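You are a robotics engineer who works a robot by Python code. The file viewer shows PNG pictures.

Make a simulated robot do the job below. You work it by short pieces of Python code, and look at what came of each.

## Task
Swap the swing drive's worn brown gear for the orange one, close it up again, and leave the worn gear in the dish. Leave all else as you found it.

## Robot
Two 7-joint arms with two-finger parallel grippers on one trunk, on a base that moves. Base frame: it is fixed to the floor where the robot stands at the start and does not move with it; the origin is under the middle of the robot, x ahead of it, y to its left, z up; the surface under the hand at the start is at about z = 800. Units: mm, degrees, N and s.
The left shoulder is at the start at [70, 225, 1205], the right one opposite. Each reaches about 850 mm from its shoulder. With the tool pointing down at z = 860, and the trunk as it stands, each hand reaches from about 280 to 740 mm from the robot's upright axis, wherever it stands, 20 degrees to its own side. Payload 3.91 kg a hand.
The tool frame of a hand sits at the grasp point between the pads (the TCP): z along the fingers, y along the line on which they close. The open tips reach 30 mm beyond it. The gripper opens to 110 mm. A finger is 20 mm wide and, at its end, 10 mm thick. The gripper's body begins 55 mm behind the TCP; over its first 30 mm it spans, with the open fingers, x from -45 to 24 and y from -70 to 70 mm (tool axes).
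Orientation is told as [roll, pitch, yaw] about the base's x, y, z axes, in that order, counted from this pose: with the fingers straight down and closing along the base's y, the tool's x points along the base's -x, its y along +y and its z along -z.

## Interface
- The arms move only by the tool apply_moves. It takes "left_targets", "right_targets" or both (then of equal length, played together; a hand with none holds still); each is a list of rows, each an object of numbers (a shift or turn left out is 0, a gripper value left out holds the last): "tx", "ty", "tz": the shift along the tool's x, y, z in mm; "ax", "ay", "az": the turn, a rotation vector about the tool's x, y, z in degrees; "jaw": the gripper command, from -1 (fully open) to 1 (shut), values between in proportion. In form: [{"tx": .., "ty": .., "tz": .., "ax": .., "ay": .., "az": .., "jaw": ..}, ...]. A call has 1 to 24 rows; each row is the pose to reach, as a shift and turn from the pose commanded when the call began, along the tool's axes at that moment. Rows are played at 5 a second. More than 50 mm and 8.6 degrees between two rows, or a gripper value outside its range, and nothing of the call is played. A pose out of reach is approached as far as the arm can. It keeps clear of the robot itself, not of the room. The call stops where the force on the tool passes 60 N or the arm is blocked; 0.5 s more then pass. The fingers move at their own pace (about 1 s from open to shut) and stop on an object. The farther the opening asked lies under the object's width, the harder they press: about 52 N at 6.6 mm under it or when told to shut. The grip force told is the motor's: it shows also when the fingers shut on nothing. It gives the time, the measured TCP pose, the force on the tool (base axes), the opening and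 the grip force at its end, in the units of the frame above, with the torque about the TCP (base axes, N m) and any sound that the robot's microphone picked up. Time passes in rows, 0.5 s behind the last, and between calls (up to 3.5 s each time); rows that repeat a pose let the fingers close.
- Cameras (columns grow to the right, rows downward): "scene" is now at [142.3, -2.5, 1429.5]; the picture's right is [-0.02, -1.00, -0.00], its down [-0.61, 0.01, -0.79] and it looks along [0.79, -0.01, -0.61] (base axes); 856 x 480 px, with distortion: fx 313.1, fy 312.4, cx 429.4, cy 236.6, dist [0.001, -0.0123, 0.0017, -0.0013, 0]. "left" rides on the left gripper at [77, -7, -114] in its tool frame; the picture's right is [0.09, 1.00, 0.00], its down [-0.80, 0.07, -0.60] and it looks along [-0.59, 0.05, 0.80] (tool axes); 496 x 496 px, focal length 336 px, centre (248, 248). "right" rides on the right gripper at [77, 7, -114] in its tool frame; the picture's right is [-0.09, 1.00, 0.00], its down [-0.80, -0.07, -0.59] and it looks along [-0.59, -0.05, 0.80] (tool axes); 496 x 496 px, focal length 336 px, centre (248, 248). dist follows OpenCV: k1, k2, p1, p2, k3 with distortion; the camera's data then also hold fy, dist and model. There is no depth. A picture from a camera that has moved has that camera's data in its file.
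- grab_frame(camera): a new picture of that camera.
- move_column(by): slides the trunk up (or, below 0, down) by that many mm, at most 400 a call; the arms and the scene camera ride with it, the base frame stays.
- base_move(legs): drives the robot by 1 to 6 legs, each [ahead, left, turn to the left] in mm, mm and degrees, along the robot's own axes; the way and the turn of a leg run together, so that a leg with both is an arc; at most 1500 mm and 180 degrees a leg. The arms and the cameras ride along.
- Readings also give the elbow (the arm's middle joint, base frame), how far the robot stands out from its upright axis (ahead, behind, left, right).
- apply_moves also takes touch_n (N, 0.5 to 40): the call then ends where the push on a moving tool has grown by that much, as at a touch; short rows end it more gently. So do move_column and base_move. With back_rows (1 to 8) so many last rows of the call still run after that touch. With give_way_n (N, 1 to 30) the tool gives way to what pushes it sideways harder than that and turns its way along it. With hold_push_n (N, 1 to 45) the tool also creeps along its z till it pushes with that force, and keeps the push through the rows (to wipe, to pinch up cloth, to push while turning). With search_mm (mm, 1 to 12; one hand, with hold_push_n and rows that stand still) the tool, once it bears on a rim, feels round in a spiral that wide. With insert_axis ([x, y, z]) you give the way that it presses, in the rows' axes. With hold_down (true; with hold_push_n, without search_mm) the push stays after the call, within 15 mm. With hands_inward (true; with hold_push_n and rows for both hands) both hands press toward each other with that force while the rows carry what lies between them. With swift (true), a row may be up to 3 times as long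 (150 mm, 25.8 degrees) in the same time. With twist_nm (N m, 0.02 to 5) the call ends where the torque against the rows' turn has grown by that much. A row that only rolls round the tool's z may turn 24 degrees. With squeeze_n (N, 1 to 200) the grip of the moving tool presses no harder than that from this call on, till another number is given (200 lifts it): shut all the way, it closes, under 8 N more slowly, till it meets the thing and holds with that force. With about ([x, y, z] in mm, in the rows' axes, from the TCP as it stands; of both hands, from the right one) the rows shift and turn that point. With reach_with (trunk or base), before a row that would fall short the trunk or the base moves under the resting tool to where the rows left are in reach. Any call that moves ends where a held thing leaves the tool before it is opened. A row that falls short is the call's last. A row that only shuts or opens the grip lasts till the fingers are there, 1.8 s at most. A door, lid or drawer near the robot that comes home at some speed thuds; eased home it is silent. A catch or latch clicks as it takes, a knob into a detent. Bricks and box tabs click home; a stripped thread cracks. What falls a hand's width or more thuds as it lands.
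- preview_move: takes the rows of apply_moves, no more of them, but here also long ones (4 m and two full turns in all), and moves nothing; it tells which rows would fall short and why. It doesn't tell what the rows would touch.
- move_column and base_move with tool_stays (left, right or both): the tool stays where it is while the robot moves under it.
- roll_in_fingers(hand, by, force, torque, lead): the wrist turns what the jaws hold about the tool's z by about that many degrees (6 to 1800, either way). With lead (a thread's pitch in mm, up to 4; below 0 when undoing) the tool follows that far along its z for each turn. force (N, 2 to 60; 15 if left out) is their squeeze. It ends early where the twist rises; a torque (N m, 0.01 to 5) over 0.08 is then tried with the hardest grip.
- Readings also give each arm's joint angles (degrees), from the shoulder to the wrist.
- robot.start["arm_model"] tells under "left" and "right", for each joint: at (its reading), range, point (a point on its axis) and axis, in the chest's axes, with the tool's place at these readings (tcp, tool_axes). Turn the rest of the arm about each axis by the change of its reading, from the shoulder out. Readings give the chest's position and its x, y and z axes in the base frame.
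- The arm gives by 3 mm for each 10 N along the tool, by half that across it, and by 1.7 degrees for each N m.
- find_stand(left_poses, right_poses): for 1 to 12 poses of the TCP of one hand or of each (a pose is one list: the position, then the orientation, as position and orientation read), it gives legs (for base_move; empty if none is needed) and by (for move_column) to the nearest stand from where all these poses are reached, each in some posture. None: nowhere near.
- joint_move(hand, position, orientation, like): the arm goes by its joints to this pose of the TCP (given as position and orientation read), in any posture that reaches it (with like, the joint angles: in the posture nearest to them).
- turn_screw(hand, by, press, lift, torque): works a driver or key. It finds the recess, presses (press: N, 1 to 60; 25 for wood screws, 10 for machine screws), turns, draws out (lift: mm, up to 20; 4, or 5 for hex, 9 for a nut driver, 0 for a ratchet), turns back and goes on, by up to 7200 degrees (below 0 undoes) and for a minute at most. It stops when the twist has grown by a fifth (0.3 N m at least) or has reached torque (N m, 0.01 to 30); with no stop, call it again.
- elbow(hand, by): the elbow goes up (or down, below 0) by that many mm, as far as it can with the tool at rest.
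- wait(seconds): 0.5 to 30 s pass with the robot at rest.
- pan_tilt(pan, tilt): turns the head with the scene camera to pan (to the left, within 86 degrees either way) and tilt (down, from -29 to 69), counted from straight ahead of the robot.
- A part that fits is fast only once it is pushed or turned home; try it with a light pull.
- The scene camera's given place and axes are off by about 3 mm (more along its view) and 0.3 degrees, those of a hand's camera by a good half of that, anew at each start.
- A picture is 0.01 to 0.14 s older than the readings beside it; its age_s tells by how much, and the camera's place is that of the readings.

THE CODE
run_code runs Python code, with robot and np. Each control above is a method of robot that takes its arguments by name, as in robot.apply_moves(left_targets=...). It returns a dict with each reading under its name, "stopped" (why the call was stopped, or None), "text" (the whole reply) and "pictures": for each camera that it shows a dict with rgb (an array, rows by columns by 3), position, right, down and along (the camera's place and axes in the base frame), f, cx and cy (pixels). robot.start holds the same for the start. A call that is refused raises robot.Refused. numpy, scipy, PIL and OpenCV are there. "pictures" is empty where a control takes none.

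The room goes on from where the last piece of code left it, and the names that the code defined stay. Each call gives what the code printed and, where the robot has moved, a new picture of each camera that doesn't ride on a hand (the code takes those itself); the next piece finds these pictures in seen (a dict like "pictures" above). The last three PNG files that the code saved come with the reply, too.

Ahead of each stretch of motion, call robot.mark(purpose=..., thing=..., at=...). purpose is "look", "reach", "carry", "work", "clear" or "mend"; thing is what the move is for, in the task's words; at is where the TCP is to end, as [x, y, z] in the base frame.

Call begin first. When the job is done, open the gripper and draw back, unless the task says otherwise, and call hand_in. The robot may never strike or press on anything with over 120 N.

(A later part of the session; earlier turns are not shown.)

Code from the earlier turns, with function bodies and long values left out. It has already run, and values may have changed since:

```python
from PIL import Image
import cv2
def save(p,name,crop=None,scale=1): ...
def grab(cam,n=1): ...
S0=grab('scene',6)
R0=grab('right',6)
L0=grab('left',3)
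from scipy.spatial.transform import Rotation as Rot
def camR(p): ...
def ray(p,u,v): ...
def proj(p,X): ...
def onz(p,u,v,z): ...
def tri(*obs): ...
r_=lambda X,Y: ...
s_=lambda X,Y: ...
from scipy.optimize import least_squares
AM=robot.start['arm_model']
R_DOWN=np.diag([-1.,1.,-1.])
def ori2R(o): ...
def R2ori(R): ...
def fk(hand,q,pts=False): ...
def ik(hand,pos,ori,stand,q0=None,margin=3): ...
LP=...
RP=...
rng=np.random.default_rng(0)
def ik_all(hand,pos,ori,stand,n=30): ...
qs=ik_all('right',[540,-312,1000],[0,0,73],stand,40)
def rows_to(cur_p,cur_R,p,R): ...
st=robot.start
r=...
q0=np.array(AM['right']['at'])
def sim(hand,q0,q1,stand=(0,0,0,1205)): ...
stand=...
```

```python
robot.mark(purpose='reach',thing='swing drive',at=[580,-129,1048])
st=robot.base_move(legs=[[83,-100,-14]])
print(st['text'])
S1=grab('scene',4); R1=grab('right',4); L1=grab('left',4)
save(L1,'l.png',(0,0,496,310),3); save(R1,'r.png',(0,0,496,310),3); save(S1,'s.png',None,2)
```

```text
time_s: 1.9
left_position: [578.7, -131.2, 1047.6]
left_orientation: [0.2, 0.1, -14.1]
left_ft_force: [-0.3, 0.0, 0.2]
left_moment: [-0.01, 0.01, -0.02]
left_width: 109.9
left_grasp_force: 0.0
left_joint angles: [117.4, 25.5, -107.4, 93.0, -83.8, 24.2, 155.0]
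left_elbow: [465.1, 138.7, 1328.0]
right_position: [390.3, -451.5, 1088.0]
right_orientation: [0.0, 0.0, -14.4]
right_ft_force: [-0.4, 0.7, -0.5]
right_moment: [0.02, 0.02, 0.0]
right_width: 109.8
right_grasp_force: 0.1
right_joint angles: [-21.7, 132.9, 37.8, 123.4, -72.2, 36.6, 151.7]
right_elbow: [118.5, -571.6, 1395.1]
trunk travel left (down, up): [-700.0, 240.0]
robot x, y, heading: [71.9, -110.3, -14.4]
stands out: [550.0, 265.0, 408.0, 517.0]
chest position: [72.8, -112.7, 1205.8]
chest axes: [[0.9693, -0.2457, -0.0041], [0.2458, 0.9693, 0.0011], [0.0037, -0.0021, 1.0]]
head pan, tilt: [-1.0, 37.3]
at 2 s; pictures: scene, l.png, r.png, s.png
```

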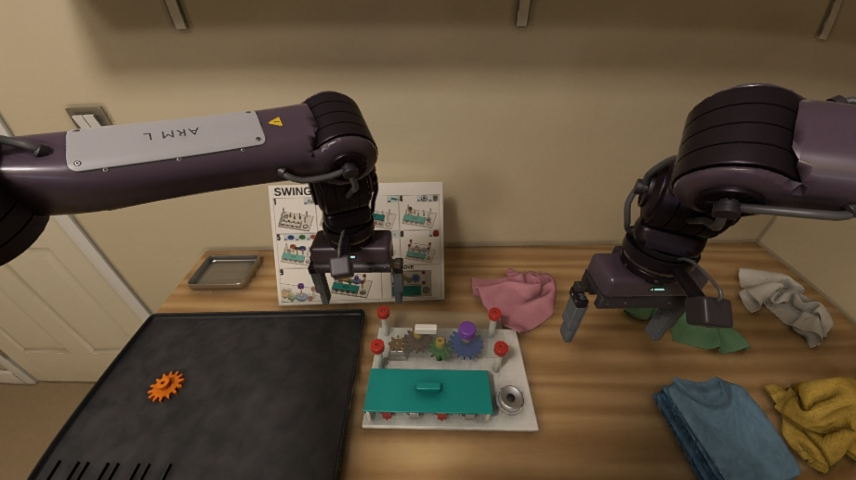

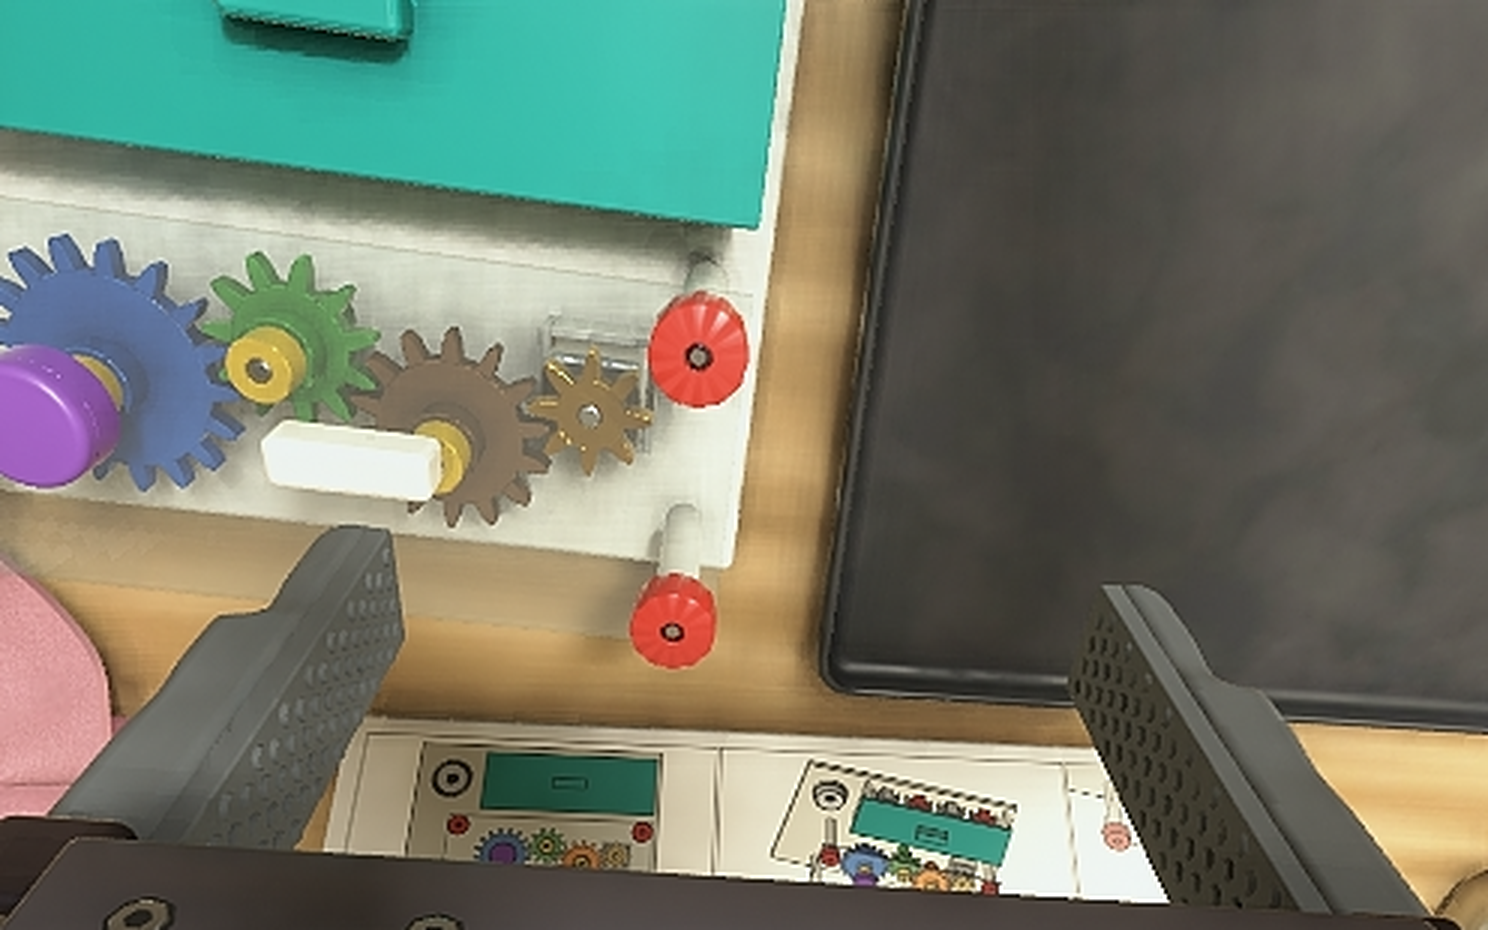

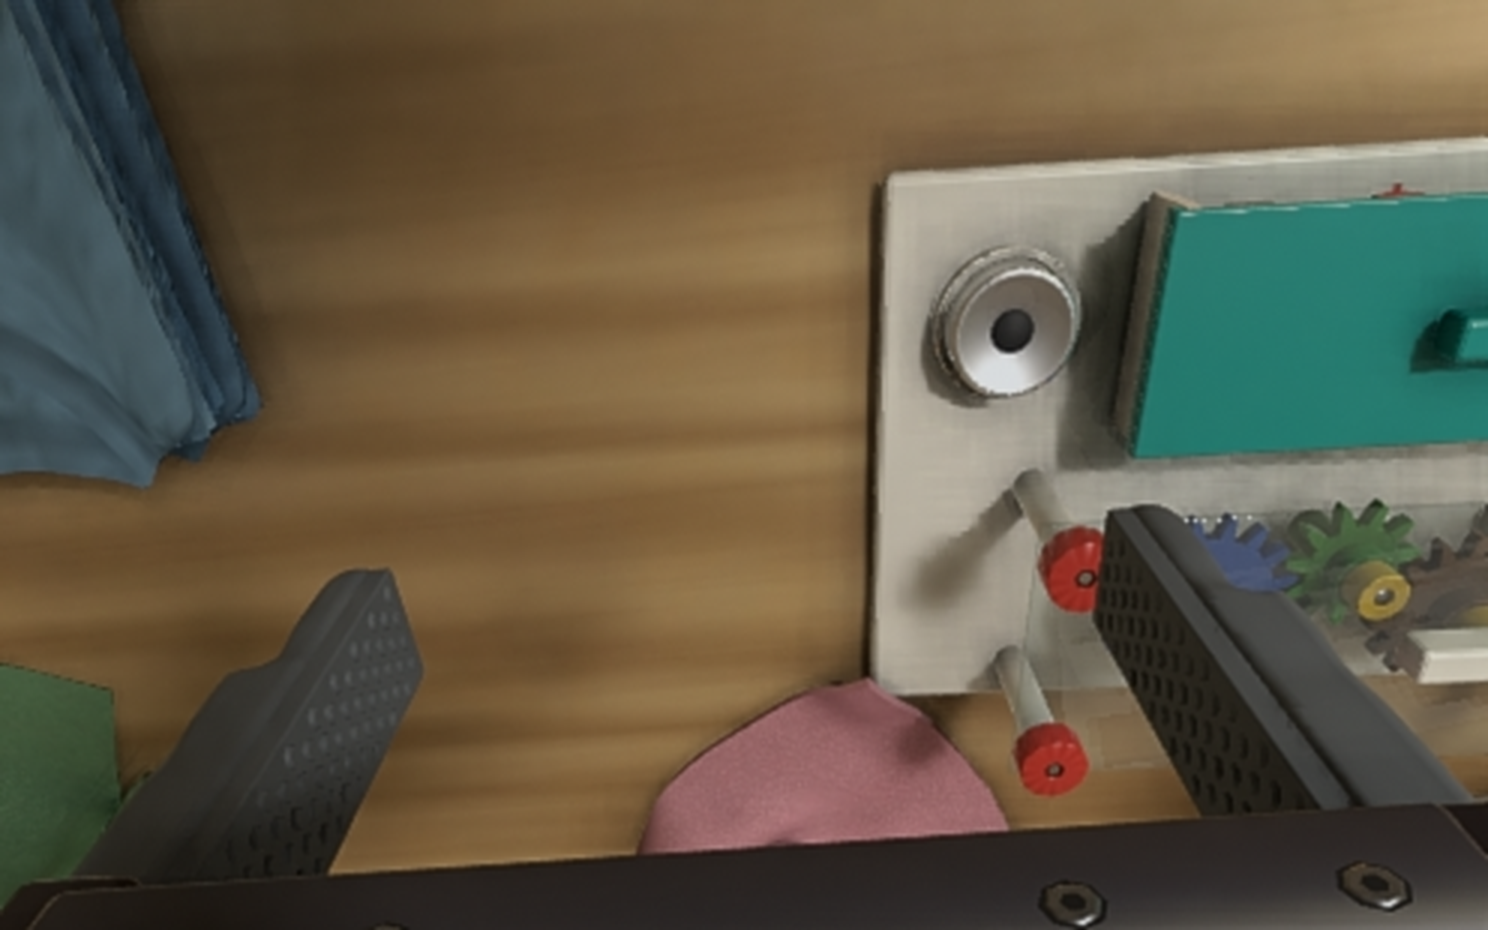

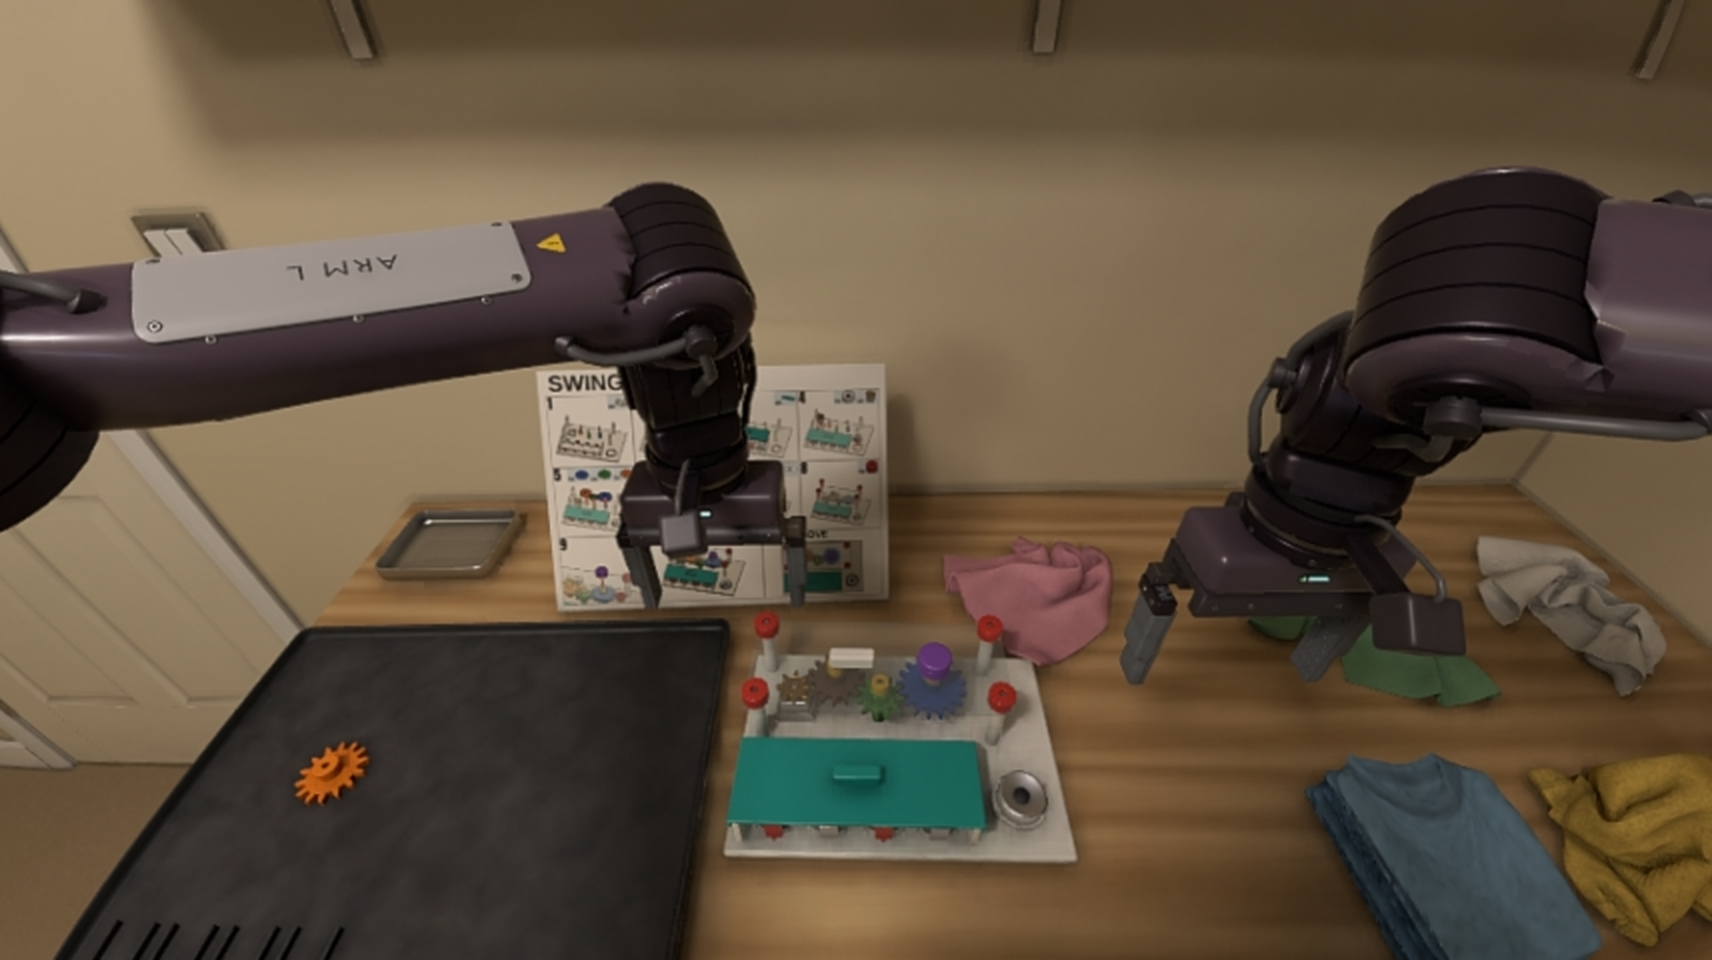

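```python
l1=lambda X,Y:(L1,X/3,Y/3); r1=lambda X,Y:(R1,X/3,Y/3); s1=lambda X,Y:(S1,X/2,Y/2)
for n,obs in [('nutA',[r_(246,768),r1(1086,578),s_(935,790),s1(1003,692)]),
 ('nutB',[r_(237,1046),r1(1053,770),s1(991,624)]),
 ('nutC',[r_(1282,937),l1(699,356),s_(449,686),s1(755,688)]),
 ('nutD',[l1(672,632),s_(464,577),s1(766,621)]),
 ('green',[r_(752,886),l1(259,371),r1(1384,596),s1(880,681)]),
 ('pinion',[r_(1076,912),l1(590,416),s1(795,686)]),
 ('knobtop',[r_(507,958),l1(22,424),s1(935,655)]),
 ('base nr',[r_(66,76),r1(888,177),s1(1077,858)]),
 ('teal fl',[r_(1327,759),l1(759,228),s1(741,739)]),
 ('teal fr',[r_(404,595),r1(1132,456),s1(976,741)]),
 ('orange',[(S0,280+240/8,190+945/8),s1(326,763)]),
 ]:
    print(n,*tri(*obs))
for q in [(377,573),(489,570),(521,512),(416,511)]: print('dish',onz(*s1(*q),820))
save(L1,'l.png',(0,60,270,240),6); save(S1,'s.png',(175,235,285,305),10); save(S1,'s2.png',(355,295,545,440),8)
```

```text
nutA [ 501.23 -368.94  900.57] [2.44 0.69 1.42 2.02]
nutB [ 580.17 -392.2   899.25] [2.36 0.44 2.23]
nutC [ 571.4  -141.98  896.13] [2.09 2.36 1.66 2.01]
nutD [ 651.14 -165.24  895.42] [2.2  1.41 0.8 ]
green [ 560.9  -263.91  875.33] [1.59 1.67 1.42 2.71]
pinion [ 596.96 -181.72  847.27] [2.18 1.01 2.66]
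knobtop [ 561.8  -322.91  894.55] [1.55 0.86 2.38]
base nr [ 379.13 -395.15  815.84] [1.94 0.49 1.8 ]
teal fl [ 552.51 -120.97  848.87] [1.34 0.82 1.5 ]
teal fr [ 485.04 -338.54  856.95] [2.46 0.59 2.07]
orange [649.77 281.54 822.46] [0.38 0.38]
dish [930.18 316.98 820.  ]
dish [896.59 173.76 820.  ]
dish [1011.69  150.22  820.  ]
dish [1055.8   301.46  820.  ]
at 2 s; pictures: l.png, s.png, s2.png
```

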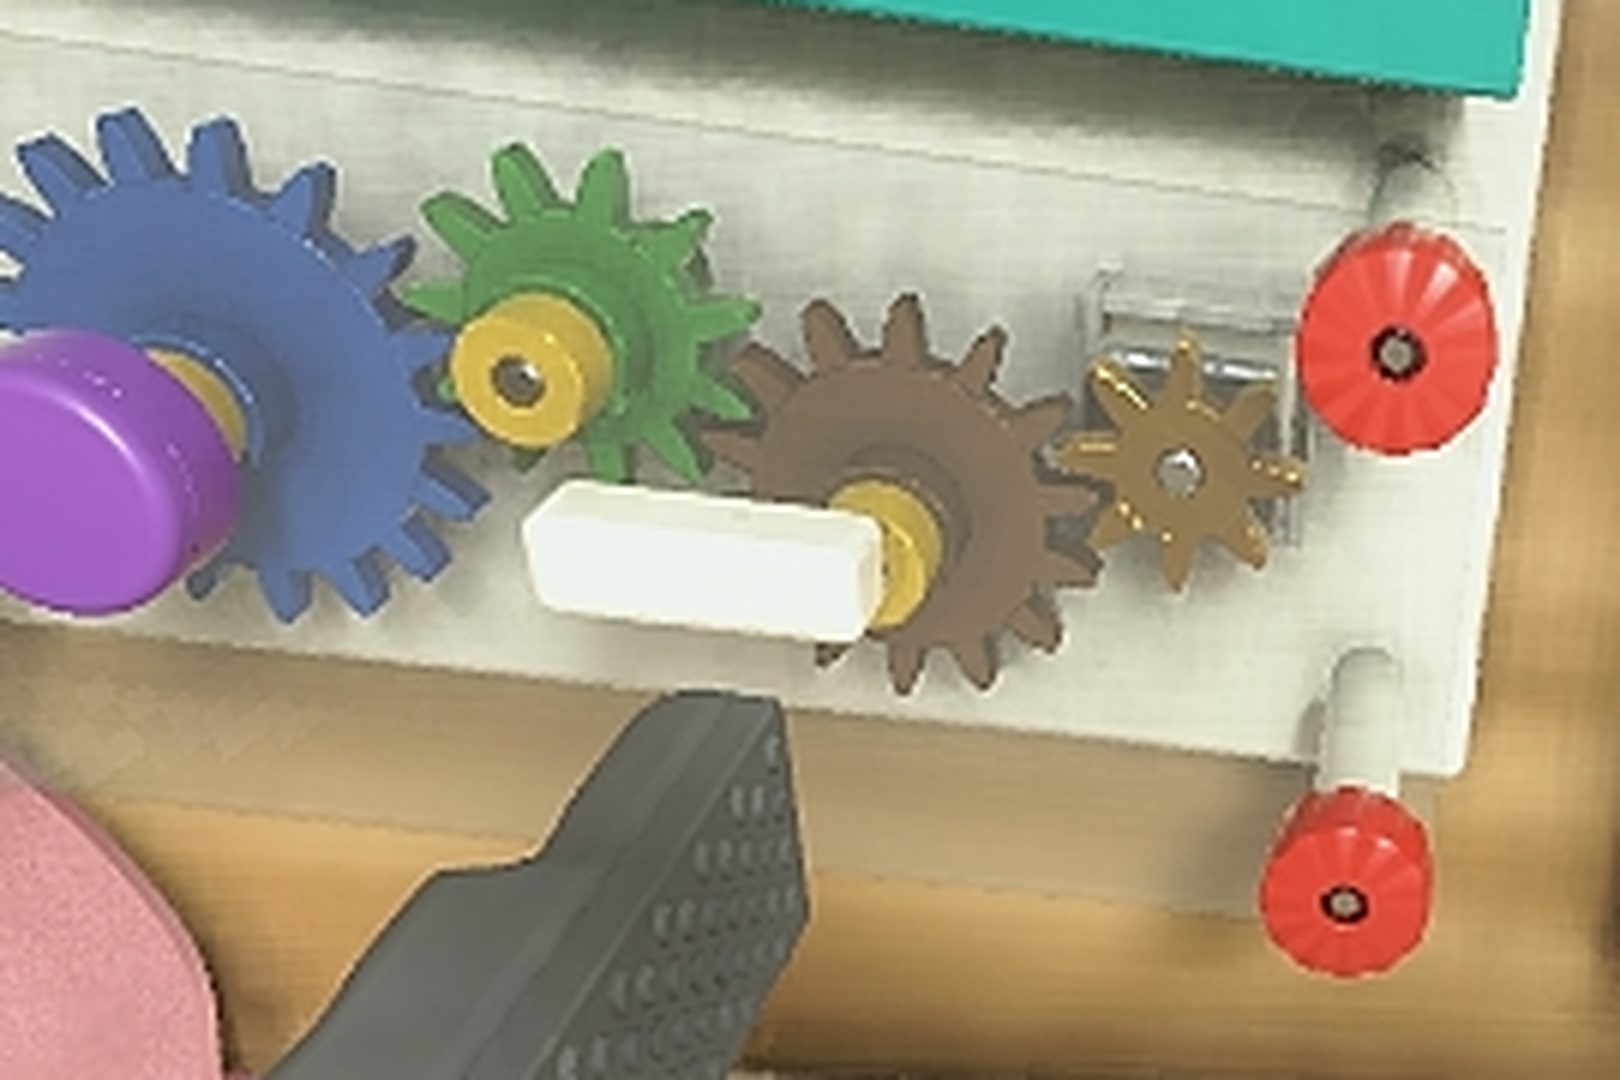

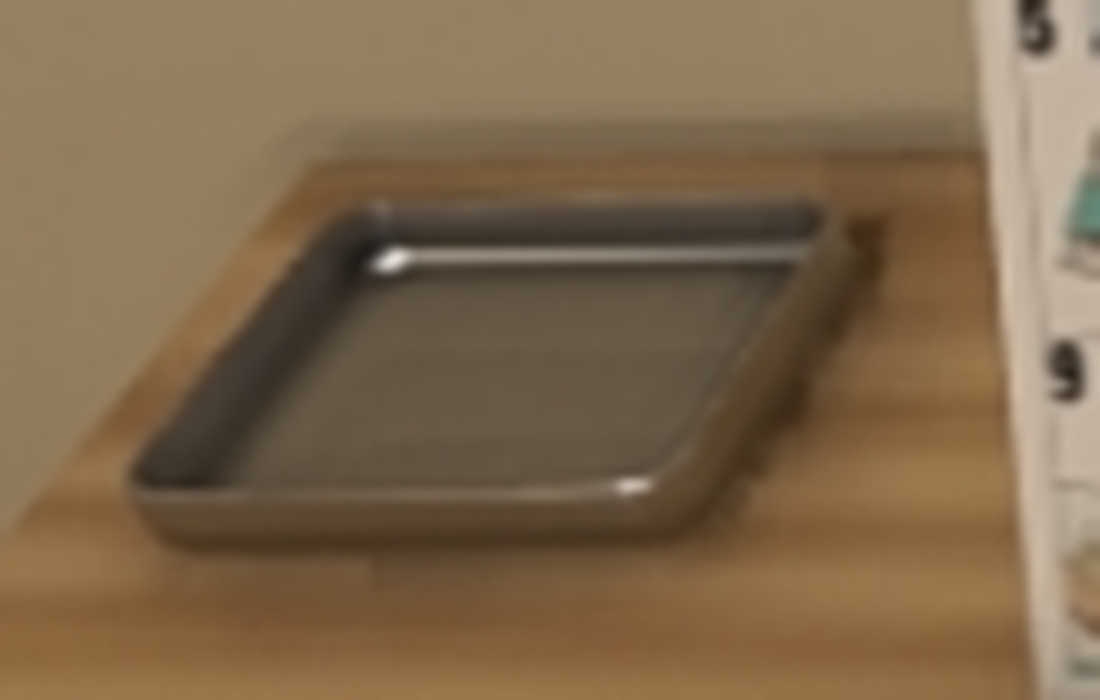

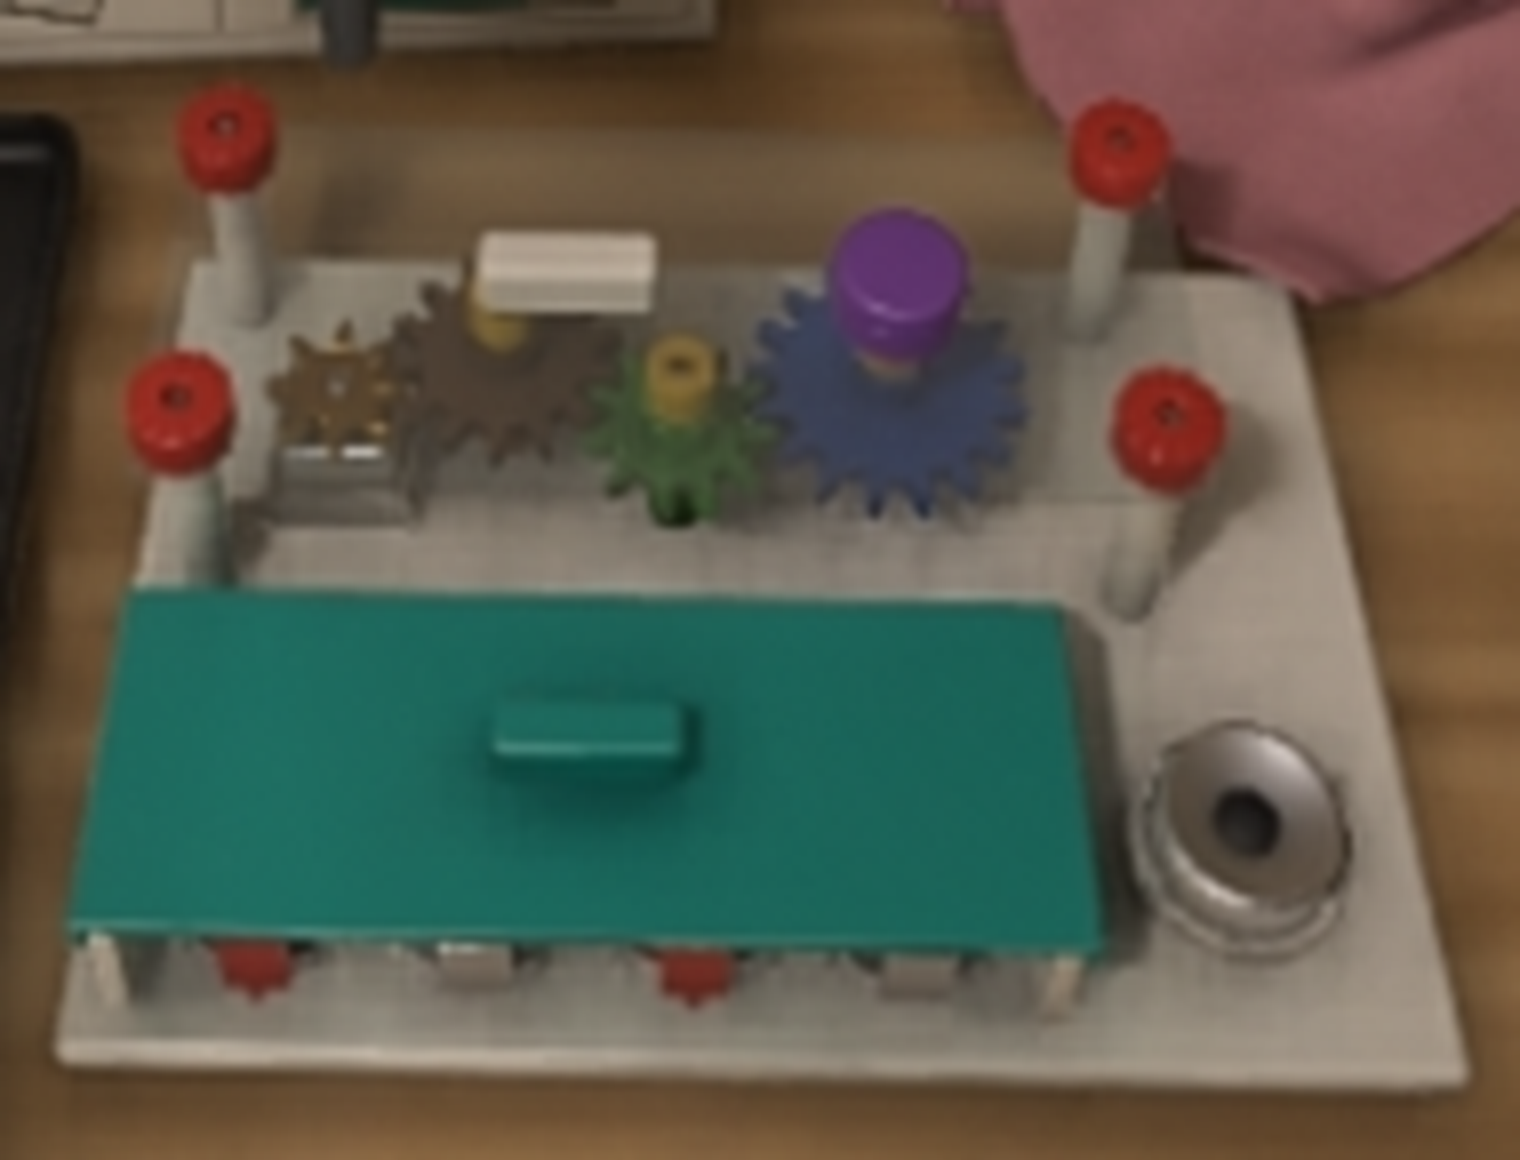

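```python
def tp(st,h): return np.array(st[h+'_position'],float),ori2R(st[h+'_orientation'])
for s,pp in ((robot.start,(L0,R0)),(st,(L1,R1))):
    for h,p in zip(('left','right'),pp):
        t,R=tp(s,h); print(h,R.T@(p['position']-t),(R.T@camR(p)).T.round(4).tolist())
print({k:v for k,v in L1.items() if k!='rgb'})
print(robot.grab_frame(camera='left')['text'])
import inspect
print([m for m in dir(robot) if not m.startswith('_')])
```

```text
left [  76.89   -5.13 -113.8 ] [[0.0884, 0.9961, -0.0017], [-0.8013, 0.0701, -0.5941], [-0.5917, 0.0538, 0.8044]]
right [  77.59    7.64 -115.72] [[-0.0899, 0.996, 0.0023], [-0.8029, -0.0711, -0.5919], [-0.5894, -0.055, 0.806]]
left [  77.73   -4.95 -115.38] [[0.0867, 0.9962, 0.0014], [-0.802, 0.0706, -0.5932], [-0.591, 0.0503, 0.8051]]
right [  75.79    6.46 -115.8 ] [[-0.0843, 0.9964, -0.0024], [-0.8029, -0.0693, -0.5921], [-0.5901, -0.048, 0.8059]]
{'position': array([ 502.2, -117.5, 1163.1]), 'right': array([0.16, 0.99, 0.  ]), 'down': array([ 0.8 , -0.13,  0.59]), 'along': array([ 0.58, -0.09, -0.81]), 'f': 336.3, 'cx': 248.0, 'cy': 248.0, 'age_s': 0.019}
taken
['Refused', 'start']
at 2 s; pictures: none, as the robot has not moved
```

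```python
from PIL import ImageDraw
def nomcam(h):
    s=1 if h=='left' else -1
    return dict(position=np.array([77,-7*s,-114.]),right=np.array([0.0872*s,0.9962,0]),down=np.array([-0.802,0.0702*s,-0.5932]),along=np.array([-0.591,0.0517*s,0.805]),f=336.3,cx=248.,cy=248.)
def zoom(p,box,k,name,pts=(),lines=(),grid=10,gam=1.0,ret=False):
    a=p['rgb'] if isinstance(p,dict) else p
    if gam!=1: a=(255*(a/255.)**gam).astype(np.uint8)
    im=Image.fromarray(a).crop(box); im=im.resize((im.width*k,im.height*k),Image.BICUBIC); d=ImageDraw.Draw(im)
    T=lambda q:((q[0]-box[0])*k,(q[1]-box[1])*k)
    if grid:
        for x in range(-(-box[0]//grid)*grid,box[2],grid): d.line([T((x,box[1])),((x-box[0])*k,6)],fill='yellow'); d.text(((x-box[0])*k+2,6),str(x),fill='yellow')
        for y in range(-(-box[1]//grid)*grid,box[3],grid): d.line([T((box[0],y)),(6,(y-box[1])*k)],fill='yellow'); d.text((8,(y-box[1])*k-4),str(y),fill='yellow')
    for q in pts:
        x,y=T(q); d.line([x-5,y,x+5,y],fill='cyan'); d.line([x,y-5,x,y+5],fill='cyan')
    for l in lines: d.line([T(q) for q in l],fill='cyan')
    if name: im.save(name)
    if ret: return im
def hcat(ims,name):
    W=sum(i.width for i in ims);H=max(i.height for i in ims);o=Image.new('RGB',(W,H));x=0
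    for i in ims:o.paste(i,(x,0));x+=i.width
    o.save(name)
for h,p in (('left',L1),('right',R1)):
    c=nomcam(h); ls=[proj(c,[[10,y,-20],[10,y,30],[-10,y,30],[-10,y,-20]]) for y in (-55,55)]
    print(h,[l[1:3].round(1).tolist() for l in ls])
    hcat([zoom(p,(80,160,160,290),8,None,lines=ls,gam=.7,ret=True),zoom(p,(340,160,420,290),8,None,lines=ls,gam=.7,ret=True)],h+'.png')
```

```text
left [[[130.1, 170.9], [135.0, 209.2]], [[366.5, 190.1], [354.8, 225.7]]]
right [[[129.5, 190.1], [141.2, 225.7]], [[365.9, 170.9], [361.0, 209.2]]]
at 2 s; pictures: left.png, right.png
```

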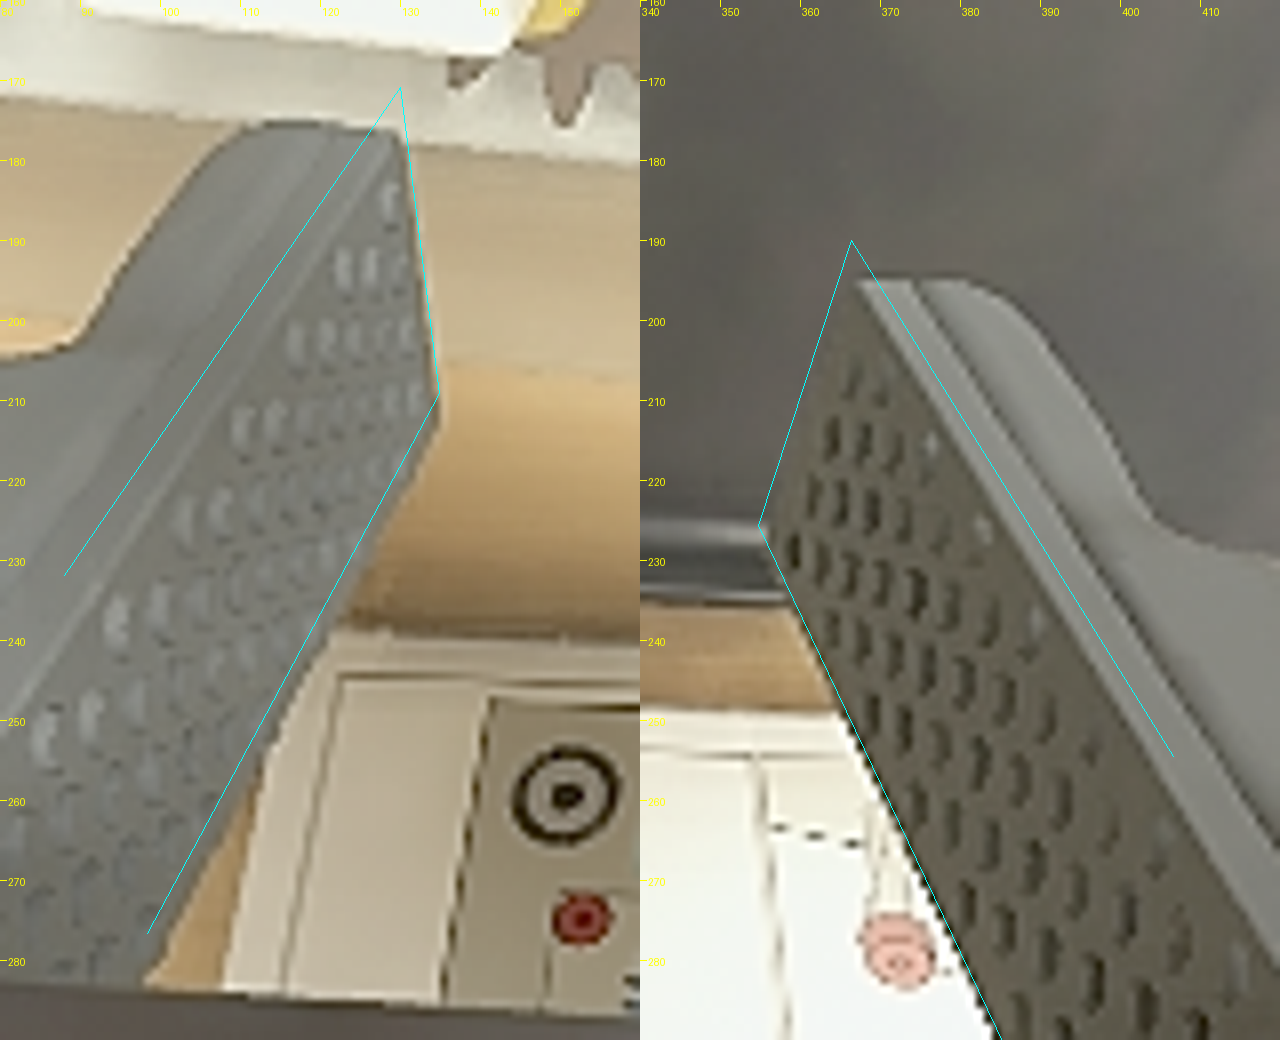

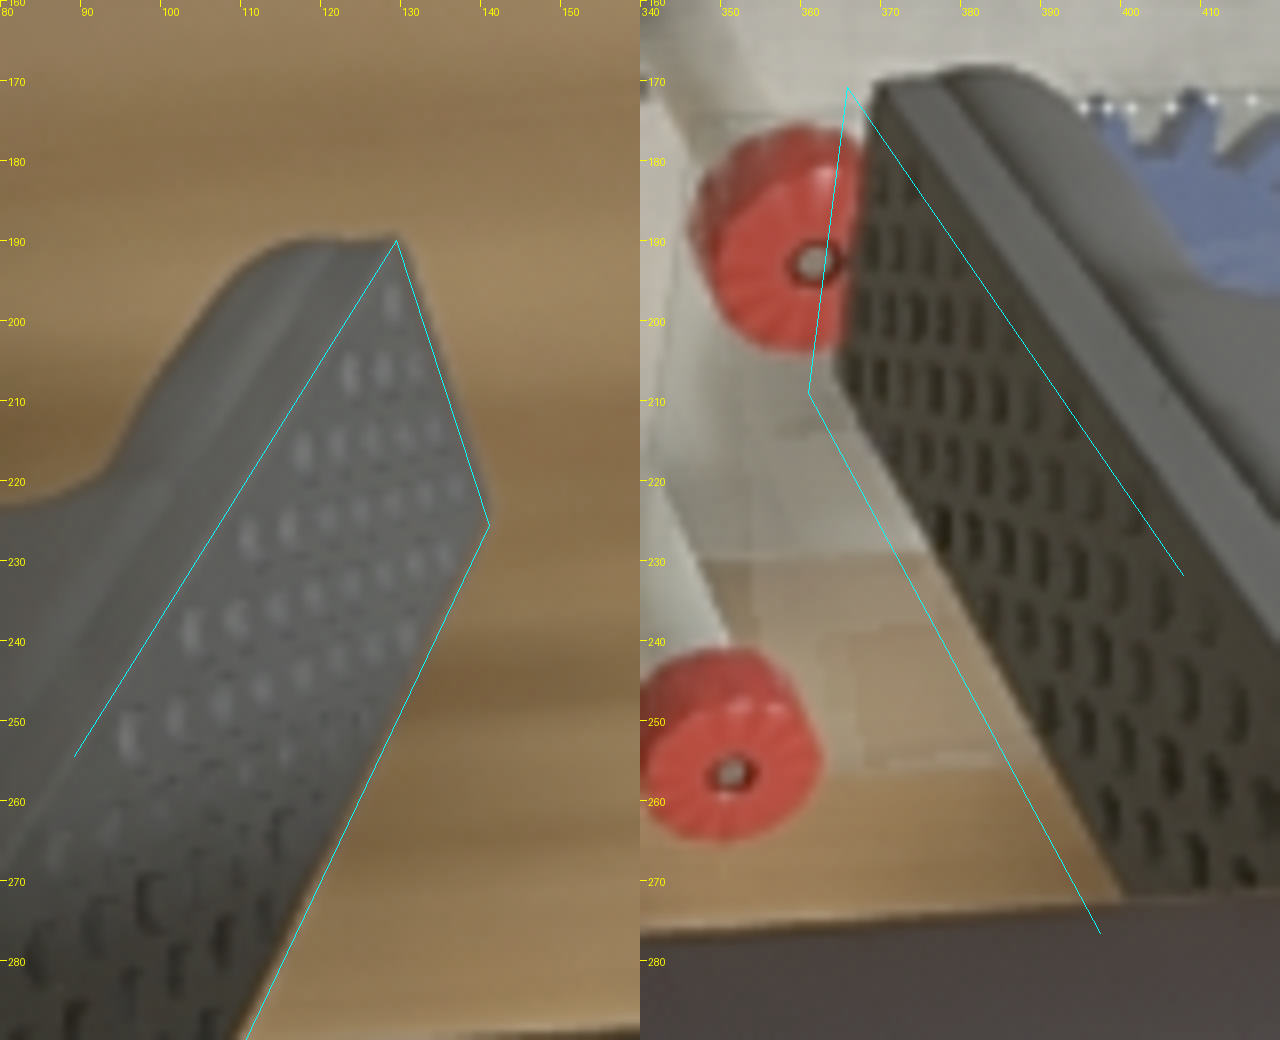

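```python
stand=(71.5,-111,-14.3,1205.5)
PICS={}  # name -> (hand, picture, tcp pos, tcp R, width)
def reg(name,h,p,s): PICS[name]=(h,p)+tp(s,h)+(s[h+'_width'],)
reg('L0','left',L0,robot.start);reg('R0','right',R0,robot.start);reg('L1','left',L1,st);reg('R1','right',R1,st)
tgt=[515,-365,1030]
q1,e=ik('right',tgt,[0,0,73],stand,q0=[110,30,-125,95,-65,18,70]);print(q1,e)
sim('right',np.array(st['right_joint angles']),q1,stand)
robot.mark(purpose='reach',thing='purple knob',at=tgt)
try:
    st=robot.joint_move(hand='right',position=tgt,orientation=[0,0,73],like=[float(x) for x in q1])
    print(st['text'])
    R2=grab('right',4); reg('R2','right',R2,st); zoom(R2,(0,0,496,310),3,'r.png',grid=50)
except robot.Refused as e: print('refused',e)
```

```text
[ 122.88   28.67 -118.68   98.42  -74.36   26.7    68.81] 1.600826795632619e-05
0.0 [ 390. -450. 1092.] [  0.  -0. -14.] [ 122. -573. 1399.]
0.1 [ 382. -511. 1104.] [  8.  -4. -20.] [  60. -596. 1370.]
0.2 [ 374. -544. 1095.] [ 17.  -7. -23.] [  20. -615. 1323.]
0.3 [ 379. -546. 1073.] [ 27.  -9. -21.] [   8. -630. 1267.]
0.4 [ 400. -520. 1050.] [ 35. -12. -15.] [  25. -640. 1215.]
0.5 [ 429. -472. 1034.] [ 40. -17.  -5.] [  66. -644. 1180.]
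0.6 [ 455. -413. 1027.] [ 40. -21.   9.] [ 122. -641. 1168.]
0.7 [ 473. -359. 1023.] [ 34. -25.  26.] [ 182. -629. 1183.]
0.8 [ 484. -326. 1017.] [ 23. -23.  46.] [ 234. -606. 1223.]
0.9 [ 496. -326. 1015.] [ 11. -14.  62.] [ 267. -572. 1280.]
1.0 [ 515. -365. 1030.] [-0. -0. 73.] [ 278. -527. 1347.]
time_s: 8.1
left_position: [579.8, -130.5, 1048.0]
left_orientation: [0.1, 0.1, -14.1]
left_ft_force: [1.0, 0.4, 0.5]
left_moment: [0.01, 0.0, 0.02]
left_width: 109.9
left_grasp_force: 0.0
left_joint angles: [117.5, 25.5, -107.4, 93.1, -83.8, 24.2, 155.1]
left_elbow: [459.0, 137.2, 1328.4]
right_position: [515.3, -364.9, 1030.1]
right_orientation: [0.3, 0.1, 73.0]
right_ft_force: [-0.4, -0.3, -0.3]
right_moment: [0.01, 0.0, 0.02]
right_width: 109.8
right_grasp_force: 0.1
right_joint angles: [124.8, 28.3, -120.2, 99.0, -73.2, 27.9, 69.5]
right_elbow: [272.0, -523.7, 1351.2]
trunk travel left (down, up): [-700.0, 240.0]
robot x, y, heading: [71.8, -110.1, -14.4]
stands out: [566.0, 265.0, 410.0, 428.0]
chest position: [72.7, -111.8, 1204.7]
chest axes: [[0.9694, -0.2455, -0.0046], [0.2455, 0.9694, 0.0002], [0.0044, -0.0013, 1.0]]
head pan, tilt: [-1.0, 37.3]
at 8 s; pictures: scene, r.png
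```

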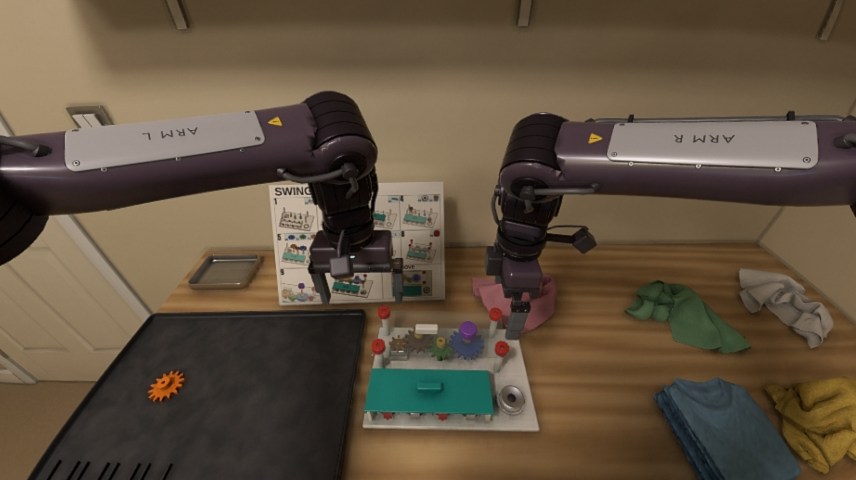

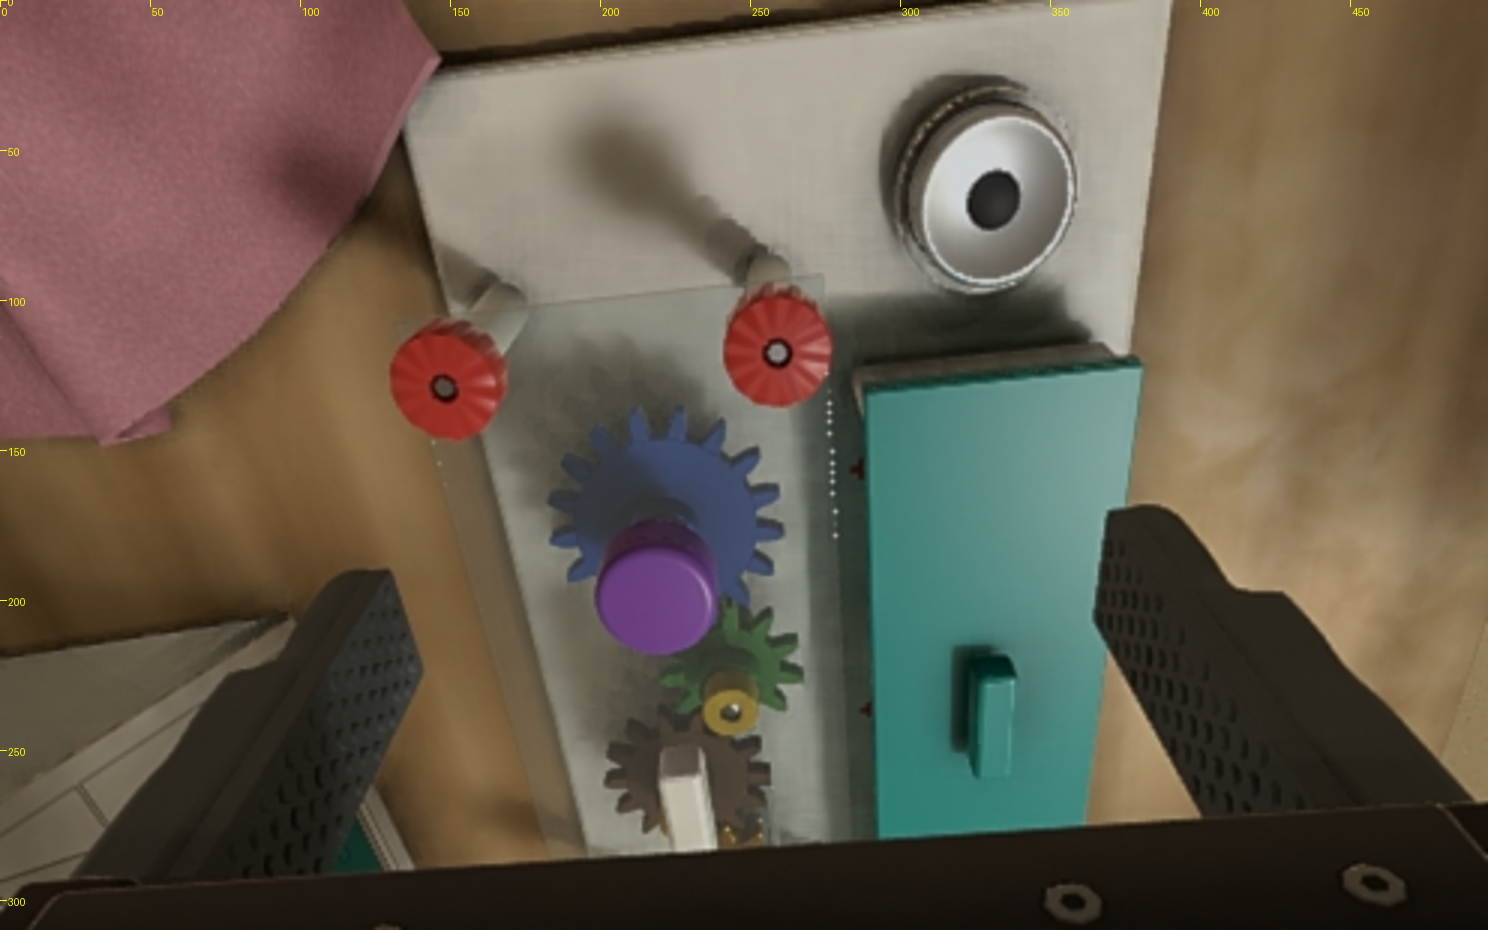

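```python
from scipy import ndimage as ndi
def hole(p,u,v,r=6,col='red',k=8):
    a=p['rgb'][int(v)-r:int(v)+r+1,int(u)-r:int(u)+r+1].astype(np.float32)
    a=cv2.resize(a,None,fx=k,fy=k,interpolation=cv2.INTER_CUBIC)
    s={'red':a[...,0]-a[...,1],'yellow':a[...,0]-a[...,2],'orange':a[...,0]-a[...,2]}[col]
    th=(np.percentile(s,75)+s[r*k-k:r*k+2*k,r*k-k:r*k+2*k].min())/2
    lab,n=ndi.label(s<th); l=lab[int((v-int(v)+r)*k),int((u-int(u)+r)*k)]
    yy,xx=np.nonzero(lab==l)
    return (int(u)-r+(xx.mean()+.5)/k,int(v)-r+(yy.mean()+.5)/k),np.sqrt(len(xx)/np.pi)/k
OBS=[]
def ob(pic,name,u,v,s=0.4): OBS.append((pic,name,float(u),float(v),s))
for pic,name,u,v,col,r in [('R0','A',149.2,223.6,'red',5),('R0','B',147.4,279.2,'red',5),('R0','C',356.4,257.4,'red',5),('R1','A',361.6,192.8,'red',5),('R1','B',351.3,256.6,'red',5),('R2','A',259,117.5,'red',8),('R2','B',148,129.3,'red',8),('L1','C',233,118.7,'red',8),('L1','D',224,210.7,'red',6),
   ('R0','G',250.4,247.2,'yellow',5),('R1','G',461.3,198.7,'yellow',5),('R2','G',243.7,237,'yellow',5),('L1','G',86.3,123.7,'yellow',7)]:
    c,rr=hole(PICS[pic][1],u,v,r,col); print(pic,name,np.round(c,2),round(rr,2))
zoom(R2,(120,80,300,290),6,'r.png')
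zoom(R0,(170,230,310,290),10,'r0.png')
zoom(R2,(280,30,400,270),5,'r2.png')
```

```text
R0 A [148.98 223.86] 2.56
R0 B [147.37 279.52] 2.16
R0 C [356.37 257.68] 2.3
R1 A [363.64 193.24] 3.55
R1 B [351.6  256.77] 2.29
R2 A [259.37 117.88] 4.34
R2 B [148.16 129.56] 4.1
L1 C [232.94 118.99] 4.15
L1 D [224.15 210.77] 3.1
R0 G [250.22 247.29] 2.28
R1 G [461.56 198.89] 2.66
R2 G [243.89 237.66] 2.9
L1 G [ 86.36 123.54] 3.93
at 8 s; pictures: r.png, r0.png, r2.png
```

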